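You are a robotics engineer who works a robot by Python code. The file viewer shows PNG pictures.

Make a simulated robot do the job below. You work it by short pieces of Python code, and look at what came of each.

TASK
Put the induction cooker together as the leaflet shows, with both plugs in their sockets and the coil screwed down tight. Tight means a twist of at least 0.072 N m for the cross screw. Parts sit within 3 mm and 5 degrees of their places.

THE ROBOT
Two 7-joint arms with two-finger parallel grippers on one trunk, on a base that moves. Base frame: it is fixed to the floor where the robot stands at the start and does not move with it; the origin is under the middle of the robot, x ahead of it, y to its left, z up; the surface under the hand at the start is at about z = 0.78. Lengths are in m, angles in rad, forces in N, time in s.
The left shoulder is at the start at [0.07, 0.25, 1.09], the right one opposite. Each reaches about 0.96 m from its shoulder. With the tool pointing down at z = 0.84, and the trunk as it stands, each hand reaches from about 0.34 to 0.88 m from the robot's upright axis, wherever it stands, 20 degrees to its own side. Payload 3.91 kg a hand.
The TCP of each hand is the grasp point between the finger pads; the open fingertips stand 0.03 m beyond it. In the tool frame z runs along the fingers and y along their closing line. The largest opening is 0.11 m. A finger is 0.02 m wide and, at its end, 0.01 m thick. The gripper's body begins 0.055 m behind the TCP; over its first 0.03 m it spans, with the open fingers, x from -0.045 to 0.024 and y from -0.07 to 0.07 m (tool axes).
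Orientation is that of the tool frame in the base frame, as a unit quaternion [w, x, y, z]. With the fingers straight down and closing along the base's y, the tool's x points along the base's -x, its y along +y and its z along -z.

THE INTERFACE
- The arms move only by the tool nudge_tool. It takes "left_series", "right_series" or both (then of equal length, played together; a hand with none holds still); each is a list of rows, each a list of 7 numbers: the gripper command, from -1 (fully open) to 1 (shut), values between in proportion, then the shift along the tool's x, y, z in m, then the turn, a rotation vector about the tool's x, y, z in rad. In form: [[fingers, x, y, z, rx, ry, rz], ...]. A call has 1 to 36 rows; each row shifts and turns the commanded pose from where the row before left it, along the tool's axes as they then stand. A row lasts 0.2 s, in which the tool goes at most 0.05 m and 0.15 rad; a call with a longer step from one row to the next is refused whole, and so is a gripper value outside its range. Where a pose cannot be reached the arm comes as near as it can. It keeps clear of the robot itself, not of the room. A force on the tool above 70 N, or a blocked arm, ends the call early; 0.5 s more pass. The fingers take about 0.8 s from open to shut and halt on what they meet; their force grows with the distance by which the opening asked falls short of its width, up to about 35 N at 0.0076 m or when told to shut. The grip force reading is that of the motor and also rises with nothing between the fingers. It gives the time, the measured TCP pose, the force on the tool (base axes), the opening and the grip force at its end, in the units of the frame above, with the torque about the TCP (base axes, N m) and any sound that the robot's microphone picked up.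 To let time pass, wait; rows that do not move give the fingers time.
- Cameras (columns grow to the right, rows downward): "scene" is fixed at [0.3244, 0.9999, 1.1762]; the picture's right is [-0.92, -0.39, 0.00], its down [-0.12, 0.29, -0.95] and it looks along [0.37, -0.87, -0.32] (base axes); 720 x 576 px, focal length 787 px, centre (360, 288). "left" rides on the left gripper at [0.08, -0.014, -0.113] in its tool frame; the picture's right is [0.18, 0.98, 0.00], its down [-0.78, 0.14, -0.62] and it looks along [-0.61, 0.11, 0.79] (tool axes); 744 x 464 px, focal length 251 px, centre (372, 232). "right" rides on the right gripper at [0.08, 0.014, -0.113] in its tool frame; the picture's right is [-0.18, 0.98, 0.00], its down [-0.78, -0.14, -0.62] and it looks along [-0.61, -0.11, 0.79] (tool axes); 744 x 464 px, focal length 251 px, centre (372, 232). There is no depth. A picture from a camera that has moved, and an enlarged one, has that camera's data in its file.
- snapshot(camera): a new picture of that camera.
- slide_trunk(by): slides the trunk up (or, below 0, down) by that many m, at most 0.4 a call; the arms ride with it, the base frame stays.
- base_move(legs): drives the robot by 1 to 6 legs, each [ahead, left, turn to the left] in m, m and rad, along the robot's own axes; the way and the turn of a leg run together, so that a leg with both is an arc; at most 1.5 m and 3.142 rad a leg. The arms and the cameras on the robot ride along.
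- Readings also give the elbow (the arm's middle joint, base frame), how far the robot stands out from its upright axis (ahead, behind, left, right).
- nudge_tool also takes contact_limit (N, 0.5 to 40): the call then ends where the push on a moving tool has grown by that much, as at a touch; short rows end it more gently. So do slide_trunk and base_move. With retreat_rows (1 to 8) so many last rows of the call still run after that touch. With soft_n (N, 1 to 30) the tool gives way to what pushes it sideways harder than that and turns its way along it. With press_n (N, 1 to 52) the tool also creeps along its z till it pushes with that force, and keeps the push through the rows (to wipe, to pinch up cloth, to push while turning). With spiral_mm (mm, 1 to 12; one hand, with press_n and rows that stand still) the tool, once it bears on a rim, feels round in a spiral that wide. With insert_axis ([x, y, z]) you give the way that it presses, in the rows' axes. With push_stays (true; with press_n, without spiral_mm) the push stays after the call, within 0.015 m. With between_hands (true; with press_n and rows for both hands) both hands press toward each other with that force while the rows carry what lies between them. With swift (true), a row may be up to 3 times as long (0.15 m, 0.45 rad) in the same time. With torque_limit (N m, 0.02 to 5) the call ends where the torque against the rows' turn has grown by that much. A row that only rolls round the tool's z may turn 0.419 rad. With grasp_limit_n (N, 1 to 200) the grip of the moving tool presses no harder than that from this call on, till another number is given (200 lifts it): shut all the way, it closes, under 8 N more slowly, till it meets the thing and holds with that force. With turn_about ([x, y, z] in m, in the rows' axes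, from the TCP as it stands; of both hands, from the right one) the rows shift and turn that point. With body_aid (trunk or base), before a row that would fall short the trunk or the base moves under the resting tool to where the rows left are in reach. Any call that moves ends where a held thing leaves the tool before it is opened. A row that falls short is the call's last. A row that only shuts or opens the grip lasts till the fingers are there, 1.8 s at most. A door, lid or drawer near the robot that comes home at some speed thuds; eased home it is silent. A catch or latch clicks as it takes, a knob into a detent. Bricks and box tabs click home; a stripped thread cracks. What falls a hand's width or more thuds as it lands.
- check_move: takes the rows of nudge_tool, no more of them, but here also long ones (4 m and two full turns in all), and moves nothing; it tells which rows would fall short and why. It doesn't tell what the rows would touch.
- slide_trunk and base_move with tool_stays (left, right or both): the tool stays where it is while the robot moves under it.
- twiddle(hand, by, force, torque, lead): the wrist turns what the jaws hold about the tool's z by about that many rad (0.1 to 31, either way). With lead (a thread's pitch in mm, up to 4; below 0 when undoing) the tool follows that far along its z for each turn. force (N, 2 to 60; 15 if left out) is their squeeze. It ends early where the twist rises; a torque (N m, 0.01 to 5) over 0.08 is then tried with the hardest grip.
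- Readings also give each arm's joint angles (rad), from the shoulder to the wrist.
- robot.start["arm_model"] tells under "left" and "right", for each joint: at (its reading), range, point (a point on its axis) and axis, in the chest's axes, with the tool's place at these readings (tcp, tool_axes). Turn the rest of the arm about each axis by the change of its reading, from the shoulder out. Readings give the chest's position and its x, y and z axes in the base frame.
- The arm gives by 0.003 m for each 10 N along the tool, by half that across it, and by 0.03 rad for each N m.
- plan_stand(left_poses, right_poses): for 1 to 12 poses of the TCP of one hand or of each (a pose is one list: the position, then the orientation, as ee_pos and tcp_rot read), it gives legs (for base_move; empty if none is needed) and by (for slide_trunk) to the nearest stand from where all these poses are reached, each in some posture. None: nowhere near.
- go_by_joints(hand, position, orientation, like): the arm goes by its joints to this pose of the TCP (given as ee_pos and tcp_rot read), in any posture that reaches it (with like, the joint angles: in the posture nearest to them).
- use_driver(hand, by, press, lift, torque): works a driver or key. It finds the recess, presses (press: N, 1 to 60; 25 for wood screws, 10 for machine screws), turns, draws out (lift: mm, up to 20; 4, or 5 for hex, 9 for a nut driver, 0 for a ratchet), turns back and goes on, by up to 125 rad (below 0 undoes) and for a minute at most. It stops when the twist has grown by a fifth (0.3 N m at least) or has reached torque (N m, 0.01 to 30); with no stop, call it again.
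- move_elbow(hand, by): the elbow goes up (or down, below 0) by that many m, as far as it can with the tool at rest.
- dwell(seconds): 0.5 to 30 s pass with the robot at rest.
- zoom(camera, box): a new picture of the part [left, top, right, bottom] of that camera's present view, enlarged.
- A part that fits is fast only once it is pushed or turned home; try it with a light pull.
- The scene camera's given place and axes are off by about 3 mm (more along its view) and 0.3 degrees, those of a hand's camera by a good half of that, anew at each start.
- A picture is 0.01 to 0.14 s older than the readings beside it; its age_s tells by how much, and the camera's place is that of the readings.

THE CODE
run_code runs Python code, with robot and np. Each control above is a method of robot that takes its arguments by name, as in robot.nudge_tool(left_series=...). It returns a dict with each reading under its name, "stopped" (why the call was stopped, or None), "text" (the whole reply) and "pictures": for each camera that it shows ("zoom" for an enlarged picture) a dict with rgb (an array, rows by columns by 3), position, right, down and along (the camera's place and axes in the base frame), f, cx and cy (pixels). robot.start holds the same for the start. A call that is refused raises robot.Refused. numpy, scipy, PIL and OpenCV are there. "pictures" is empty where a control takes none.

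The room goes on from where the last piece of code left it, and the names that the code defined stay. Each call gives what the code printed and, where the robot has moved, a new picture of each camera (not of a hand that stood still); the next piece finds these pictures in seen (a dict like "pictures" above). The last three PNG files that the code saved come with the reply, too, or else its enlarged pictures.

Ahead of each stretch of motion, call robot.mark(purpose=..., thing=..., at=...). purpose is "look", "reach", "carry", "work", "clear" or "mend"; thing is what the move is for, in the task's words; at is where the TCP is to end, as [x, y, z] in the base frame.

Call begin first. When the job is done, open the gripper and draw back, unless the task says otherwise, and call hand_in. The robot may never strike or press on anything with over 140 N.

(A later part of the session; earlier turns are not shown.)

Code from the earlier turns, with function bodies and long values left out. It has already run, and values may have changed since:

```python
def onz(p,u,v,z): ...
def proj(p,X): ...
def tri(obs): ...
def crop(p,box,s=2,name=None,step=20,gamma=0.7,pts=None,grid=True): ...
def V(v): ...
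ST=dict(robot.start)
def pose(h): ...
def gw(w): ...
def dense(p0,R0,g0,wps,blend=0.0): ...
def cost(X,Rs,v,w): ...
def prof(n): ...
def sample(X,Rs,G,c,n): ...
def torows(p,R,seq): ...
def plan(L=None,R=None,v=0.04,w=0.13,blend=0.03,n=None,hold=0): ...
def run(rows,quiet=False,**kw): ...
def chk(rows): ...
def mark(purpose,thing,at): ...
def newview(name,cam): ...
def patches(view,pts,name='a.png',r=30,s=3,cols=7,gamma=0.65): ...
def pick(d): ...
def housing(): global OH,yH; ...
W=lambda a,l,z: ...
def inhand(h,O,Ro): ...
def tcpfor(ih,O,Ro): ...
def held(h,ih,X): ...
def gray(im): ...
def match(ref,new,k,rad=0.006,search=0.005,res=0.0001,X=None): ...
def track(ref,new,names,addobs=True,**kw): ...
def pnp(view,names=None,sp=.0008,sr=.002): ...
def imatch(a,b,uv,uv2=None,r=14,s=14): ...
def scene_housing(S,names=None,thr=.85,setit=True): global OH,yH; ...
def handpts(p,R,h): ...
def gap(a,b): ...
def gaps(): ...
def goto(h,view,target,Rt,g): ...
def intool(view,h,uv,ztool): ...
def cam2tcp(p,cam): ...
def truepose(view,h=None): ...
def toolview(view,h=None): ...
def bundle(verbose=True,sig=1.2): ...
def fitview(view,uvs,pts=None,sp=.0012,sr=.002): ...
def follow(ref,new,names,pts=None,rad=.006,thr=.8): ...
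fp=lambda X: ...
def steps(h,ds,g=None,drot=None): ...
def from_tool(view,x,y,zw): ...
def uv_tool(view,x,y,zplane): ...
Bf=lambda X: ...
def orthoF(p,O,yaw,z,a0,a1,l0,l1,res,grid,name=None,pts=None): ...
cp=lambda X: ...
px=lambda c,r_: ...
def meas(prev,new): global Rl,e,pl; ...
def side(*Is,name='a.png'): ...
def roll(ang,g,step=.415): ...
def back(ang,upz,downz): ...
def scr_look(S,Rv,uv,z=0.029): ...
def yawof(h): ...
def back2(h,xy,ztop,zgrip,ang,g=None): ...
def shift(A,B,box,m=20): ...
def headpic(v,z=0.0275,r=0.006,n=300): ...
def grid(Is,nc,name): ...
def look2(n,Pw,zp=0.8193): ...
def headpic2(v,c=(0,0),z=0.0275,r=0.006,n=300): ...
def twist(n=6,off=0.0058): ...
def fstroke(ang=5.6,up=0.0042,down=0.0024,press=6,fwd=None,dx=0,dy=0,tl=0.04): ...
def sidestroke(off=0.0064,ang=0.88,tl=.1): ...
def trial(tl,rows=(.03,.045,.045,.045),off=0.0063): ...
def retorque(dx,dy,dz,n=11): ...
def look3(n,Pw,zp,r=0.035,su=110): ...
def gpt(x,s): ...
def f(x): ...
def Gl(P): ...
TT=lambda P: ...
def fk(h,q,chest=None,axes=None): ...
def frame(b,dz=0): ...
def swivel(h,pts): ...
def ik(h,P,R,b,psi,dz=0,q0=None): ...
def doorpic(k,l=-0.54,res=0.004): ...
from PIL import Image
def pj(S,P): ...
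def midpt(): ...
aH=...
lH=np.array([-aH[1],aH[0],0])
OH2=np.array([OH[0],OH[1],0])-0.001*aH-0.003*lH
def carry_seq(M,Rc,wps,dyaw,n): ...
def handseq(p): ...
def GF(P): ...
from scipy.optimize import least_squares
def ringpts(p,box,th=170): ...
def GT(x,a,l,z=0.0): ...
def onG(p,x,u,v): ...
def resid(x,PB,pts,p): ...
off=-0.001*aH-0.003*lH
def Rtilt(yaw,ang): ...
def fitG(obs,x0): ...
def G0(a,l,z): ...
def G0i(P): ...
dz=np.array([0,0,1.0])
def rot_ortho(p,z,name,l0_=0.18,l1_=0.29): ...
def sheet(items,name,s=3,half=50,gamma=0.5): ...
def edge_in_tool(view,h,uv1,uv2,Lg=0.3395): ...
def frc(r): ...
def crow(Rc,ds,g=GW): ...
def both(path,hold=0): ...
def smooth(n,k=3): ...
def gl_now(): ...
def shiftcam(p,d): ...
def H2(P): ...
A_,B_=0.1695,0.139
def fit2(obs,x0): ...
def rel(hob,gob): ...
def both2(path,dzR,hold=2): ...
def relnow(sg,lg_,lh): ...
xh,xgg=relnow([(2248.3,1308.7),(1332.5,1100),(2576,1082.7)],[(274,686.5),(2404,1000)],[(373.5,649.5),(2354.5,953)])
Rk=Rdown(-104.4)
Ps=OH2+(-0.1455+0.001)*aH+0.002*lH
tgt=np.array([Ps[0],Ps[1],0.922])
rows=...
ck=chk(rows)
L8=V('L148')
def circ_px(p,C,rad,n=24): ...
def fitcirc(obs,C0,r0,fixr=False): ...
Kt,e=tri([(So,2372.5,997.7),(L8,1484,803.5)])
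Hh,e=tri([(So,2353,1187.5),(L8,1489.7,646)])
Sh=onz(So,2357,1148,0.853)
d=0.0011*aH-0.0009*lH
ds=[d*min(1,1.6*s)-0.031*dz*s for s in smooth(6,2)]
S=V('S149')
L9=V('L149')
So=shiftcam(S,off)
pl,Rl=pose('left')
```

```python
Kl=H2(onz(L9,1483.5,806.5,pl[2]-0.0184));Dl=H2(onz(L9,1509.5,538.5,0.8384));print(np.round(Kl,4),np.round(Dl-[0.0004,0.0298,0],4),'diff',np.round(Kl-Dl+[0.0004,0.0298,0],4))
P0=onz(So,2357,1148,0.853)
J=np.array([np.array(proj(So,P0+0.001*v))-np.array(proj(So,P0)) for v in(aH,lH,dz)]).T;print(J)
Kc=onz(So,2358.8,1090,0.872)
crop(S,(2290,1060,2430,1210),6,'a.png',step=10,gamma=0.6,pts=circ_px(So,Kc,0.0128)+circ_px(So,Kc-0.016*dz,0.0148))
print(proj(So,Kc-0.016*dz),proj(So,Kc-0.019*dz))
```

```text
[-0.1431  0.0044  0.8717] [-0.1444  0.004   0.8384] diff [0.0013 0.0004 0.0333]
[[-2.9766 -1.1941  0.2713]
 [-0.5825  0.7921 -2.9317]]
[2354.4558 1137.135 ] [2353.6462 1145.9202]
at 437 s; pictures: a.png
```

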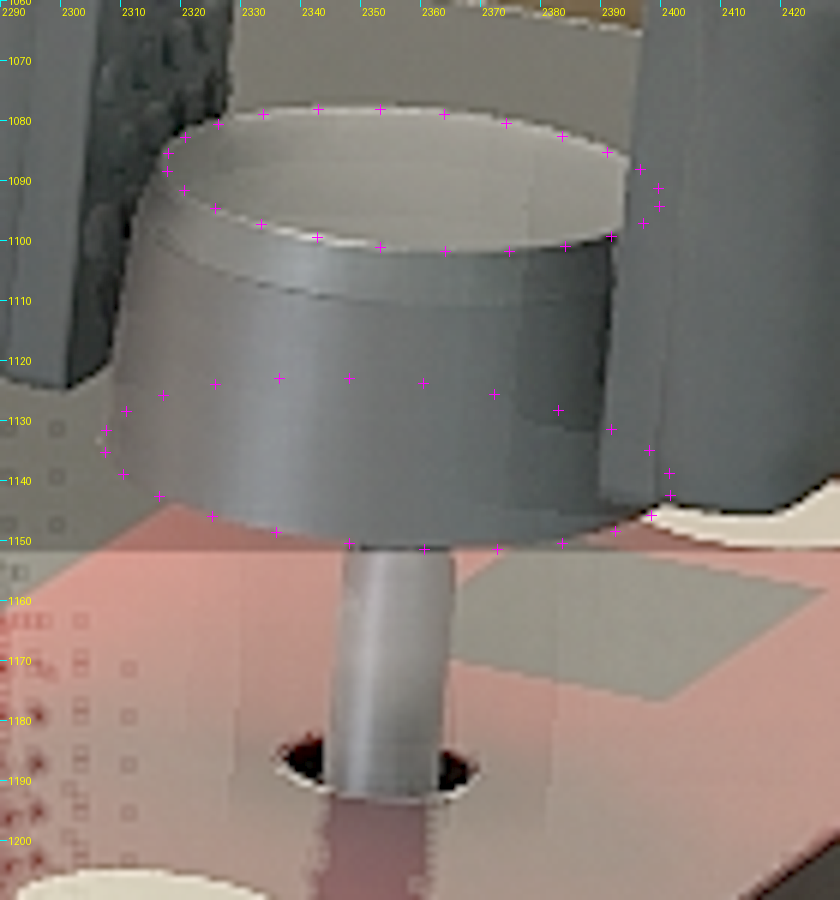

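```python
d=-0.0010*aH-0.0003*lH
ds=[d*0.7-0.0005*dz,d-0.0015*dz]+[d-z*dz for z in(0.003,0.005,0.007,0.009,0.011,0.013,0.015,0.017,0.0185)]
mark('work','knob',pl+ds[-1])
r=run({'left_series':steps('left',ds)},contact_limit=8)
newview('L150','left');newview('S150','scene');S=V('S150');L9=V('L150');So=shiftcam(S,off);pl2,Rl=pose('left')
print('sank',pl[2]-pl2[2])
crop(S,(2280,1080,2440,1230),6,'a.png',step=10,gamma=0.6)
```

```text
stopped: None | t 439.9
left [ 0.4225 -0.0044  0.8735] ypr [-104.54    0.09    0.07] F [-2.1, -0.1, 7.2] T [0.03, 0.05, -0.01] w 0.0282 gf 21.0 q [ 1.49  0.32 -1.59  2.08  1.48 -1.57  0.55]
  > left joints allow a turn about the tool's z of: [3.491, -2.443]
  > heard: snap
sank 0.016599999999999948
at 440 s; pictures: scene, left, a.png
```

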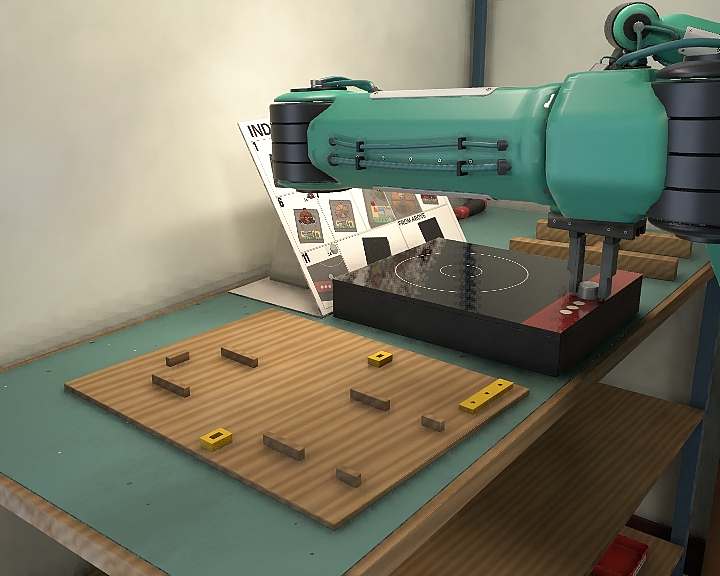

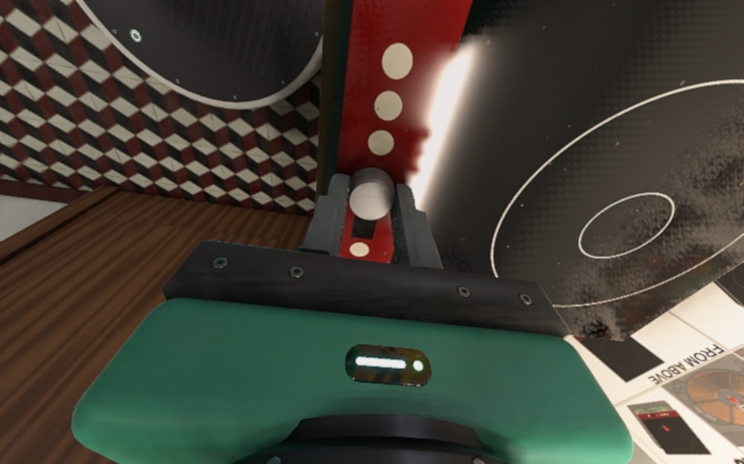

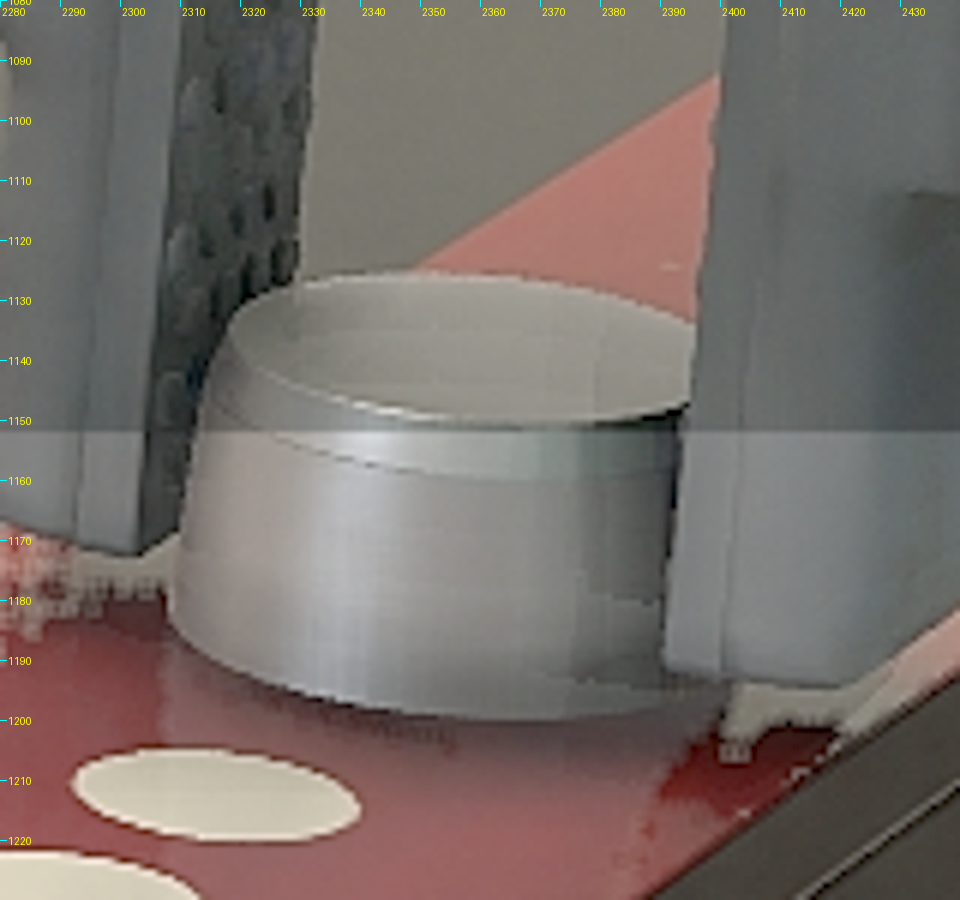

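```python
pl,Rl=pose('left')
end=OH2+(-0.13)*aH+0.10*lH+0.99*dz
mark('clear','knob',end)
seq=[(pl+0.001*dz,Rl,gw(0.036)),(pl+0.002*dz,Rl,gw(0.048)),(pl+0.005*dz,Rl,gw(0.06))]
X,Rs,G=dense(seq[-1][0],Rl,gw(0.06),[(pl+0.06*dz,Rl,gw(0.08)),(end,Rl,-1)],0.04)
seq+=sample(X,Rs,G,cost(X,Rs,0.03,0.1),8)
rows={'left_series':torows(pl,Rl,seq)}
ck=chk(rows);assert 'every row is in reach' in ck['text']
r=run(rows)
newview('L151','left');newview('S151','scene');S=V('S151');L9=V('L151')
crop(S,(1280,900,2680,1560),0.95,'a.png',step=80,gamma=0.55)
sheet([(S,1335,1130),(S,2245,1345),(S,2565,1110),(S,1780,965)],'b.png',s=4.7,half=35)
crop(S,(2280,1100,2440,1230),6,'c.png',step=10,gamma=0.6)
```

```text
check: 11 rows; every row is in reach
stopped: None | t 442.7
left [0.4626 0.0842 0.988 ] ypr [-104.7     0.14   -0.18] F [0.2, 0.8, 0.8] T [-0.04, 0.02, -0.03] w 0.11 gf 0.0 q [ 1.63  0.57 -1.39  2.26  1.74 -1.7   0.49]
  > left joints allow a turn about the tool's z of: [3.491, -2.618]
at 443 s; pictures: scene, left, a.png, b.png, c.png
```

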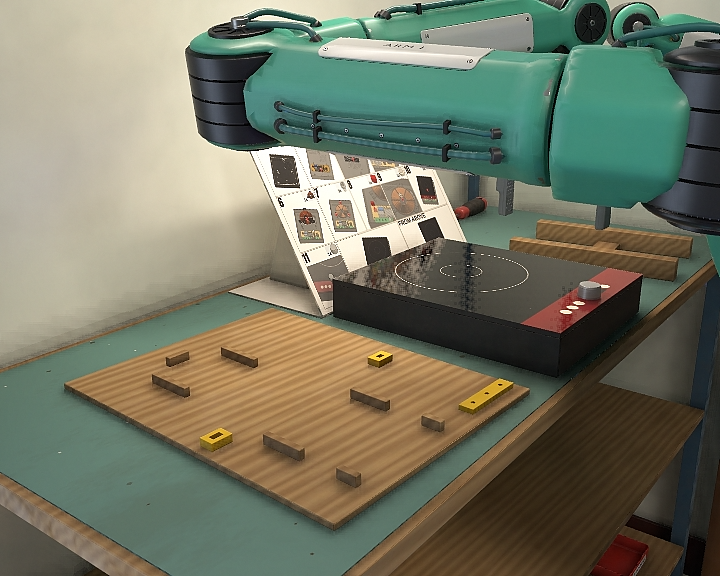

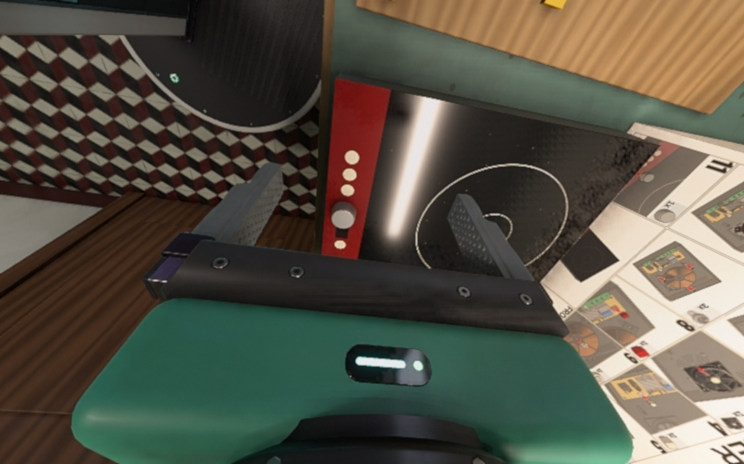

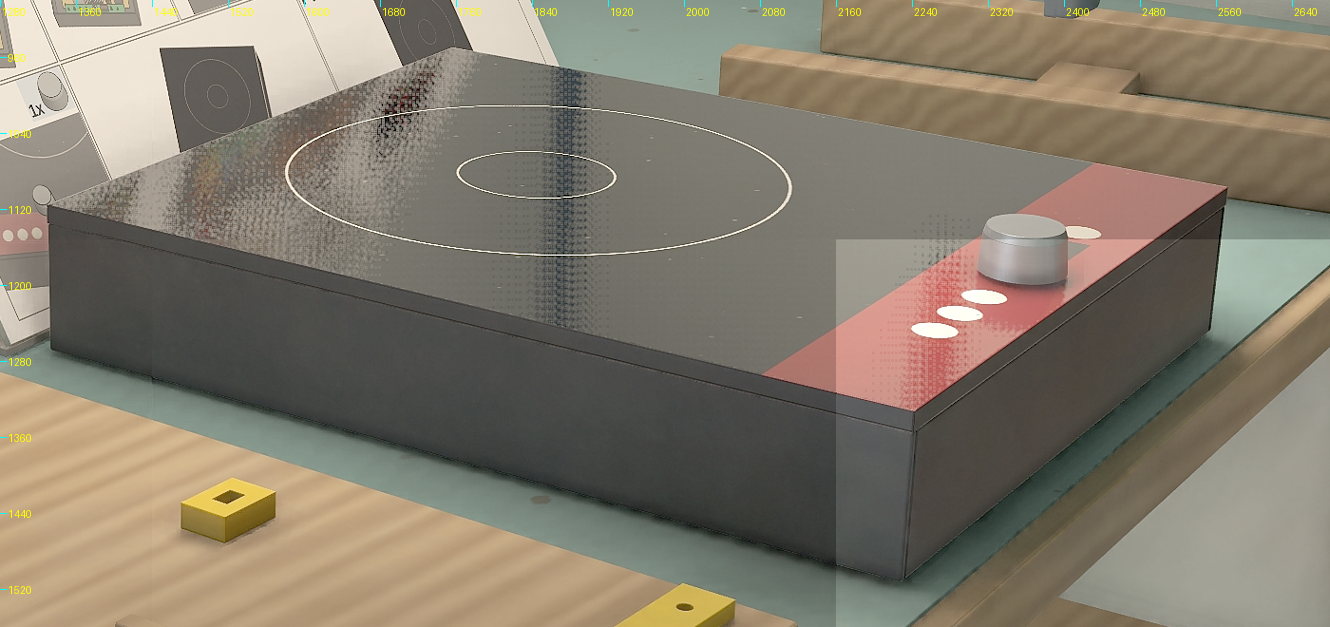

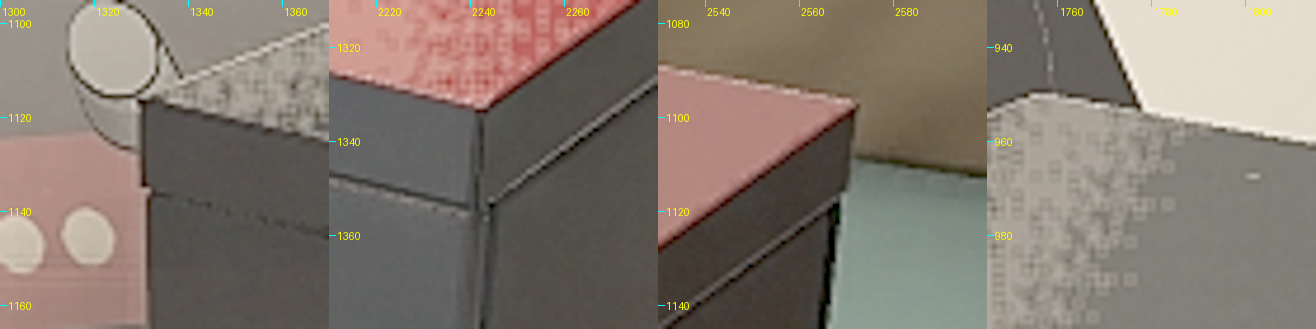

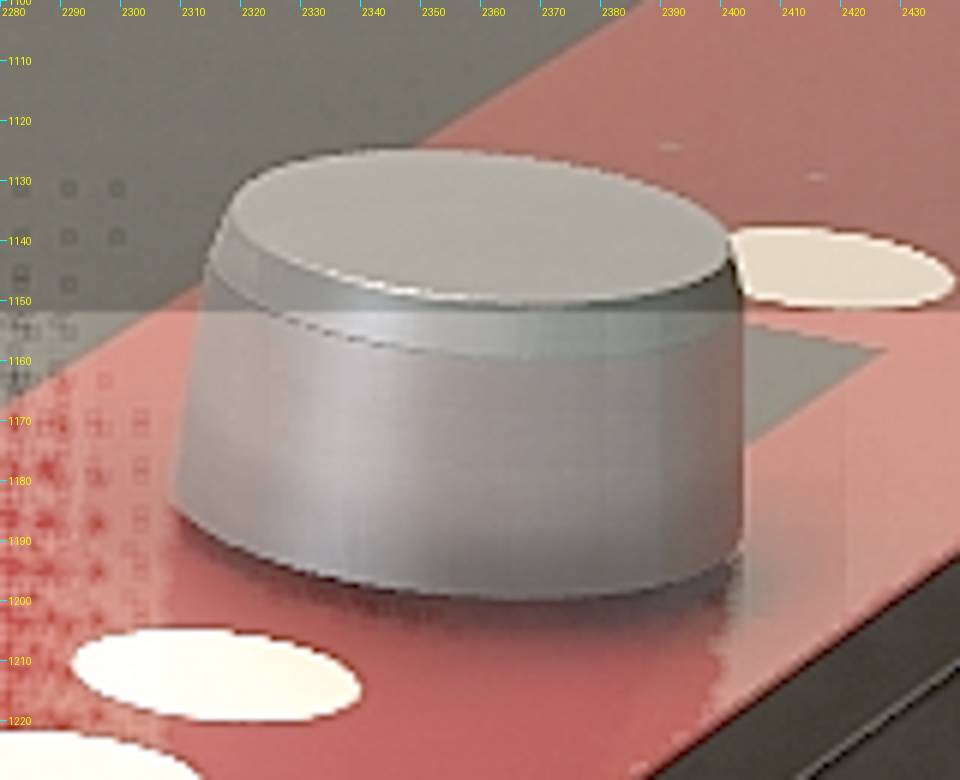

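```python
So=shiftcam(S,off)
print('far corner expected',np.round(proj(So,GT(xh,A_,-B_,0.0066)),1),'seen (1756,949.5)')
crop(V('S128'),(1720,920,1800,1000),6,'b.png',gamma=0.6)
st=robot.start['pictures']['scene']['rgb'];now=robot.snapshot(camera='scene')['pictures']['scene']['rgb']
Image.fromarray(np.hstack([np.asarray(st),np.asarray(now)])).save('a.png')
print(ST['left_width'],ST['right_width'],pose('left')[0],pose('right')[0])
```

```text
far corner expected [1751.5  949.2] seen (1756,949.5)
0.11 0.1085 [0.4626 0.0842 0.988 ] [ 0.4303 -0.3213  0.9808]
at 443 s; pictures: b.png, a.png
```

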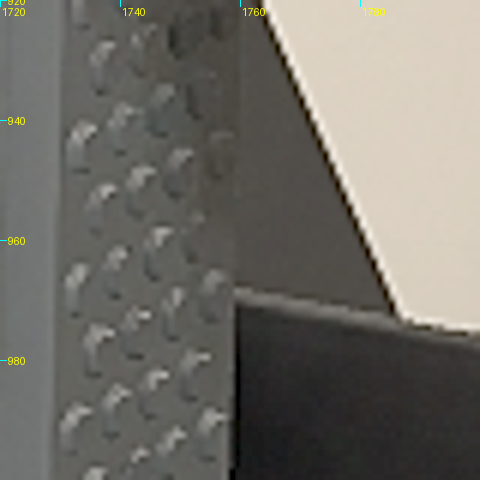

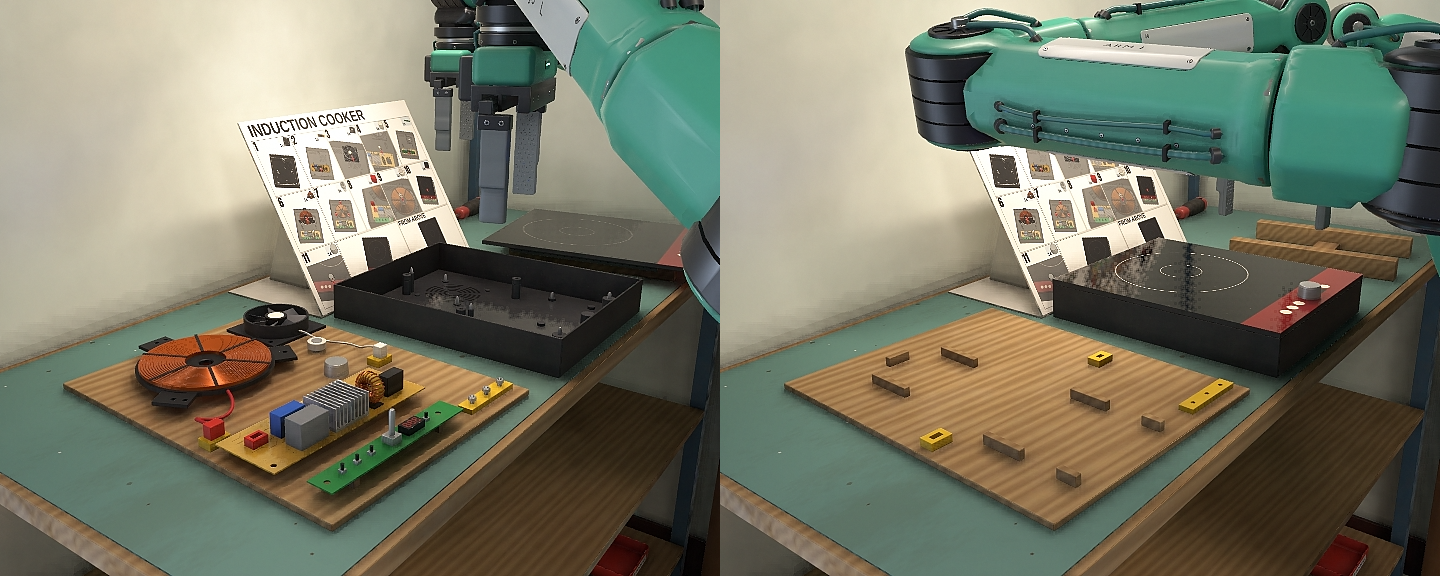

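Request:
hand_in()

```text
Handed in.
```

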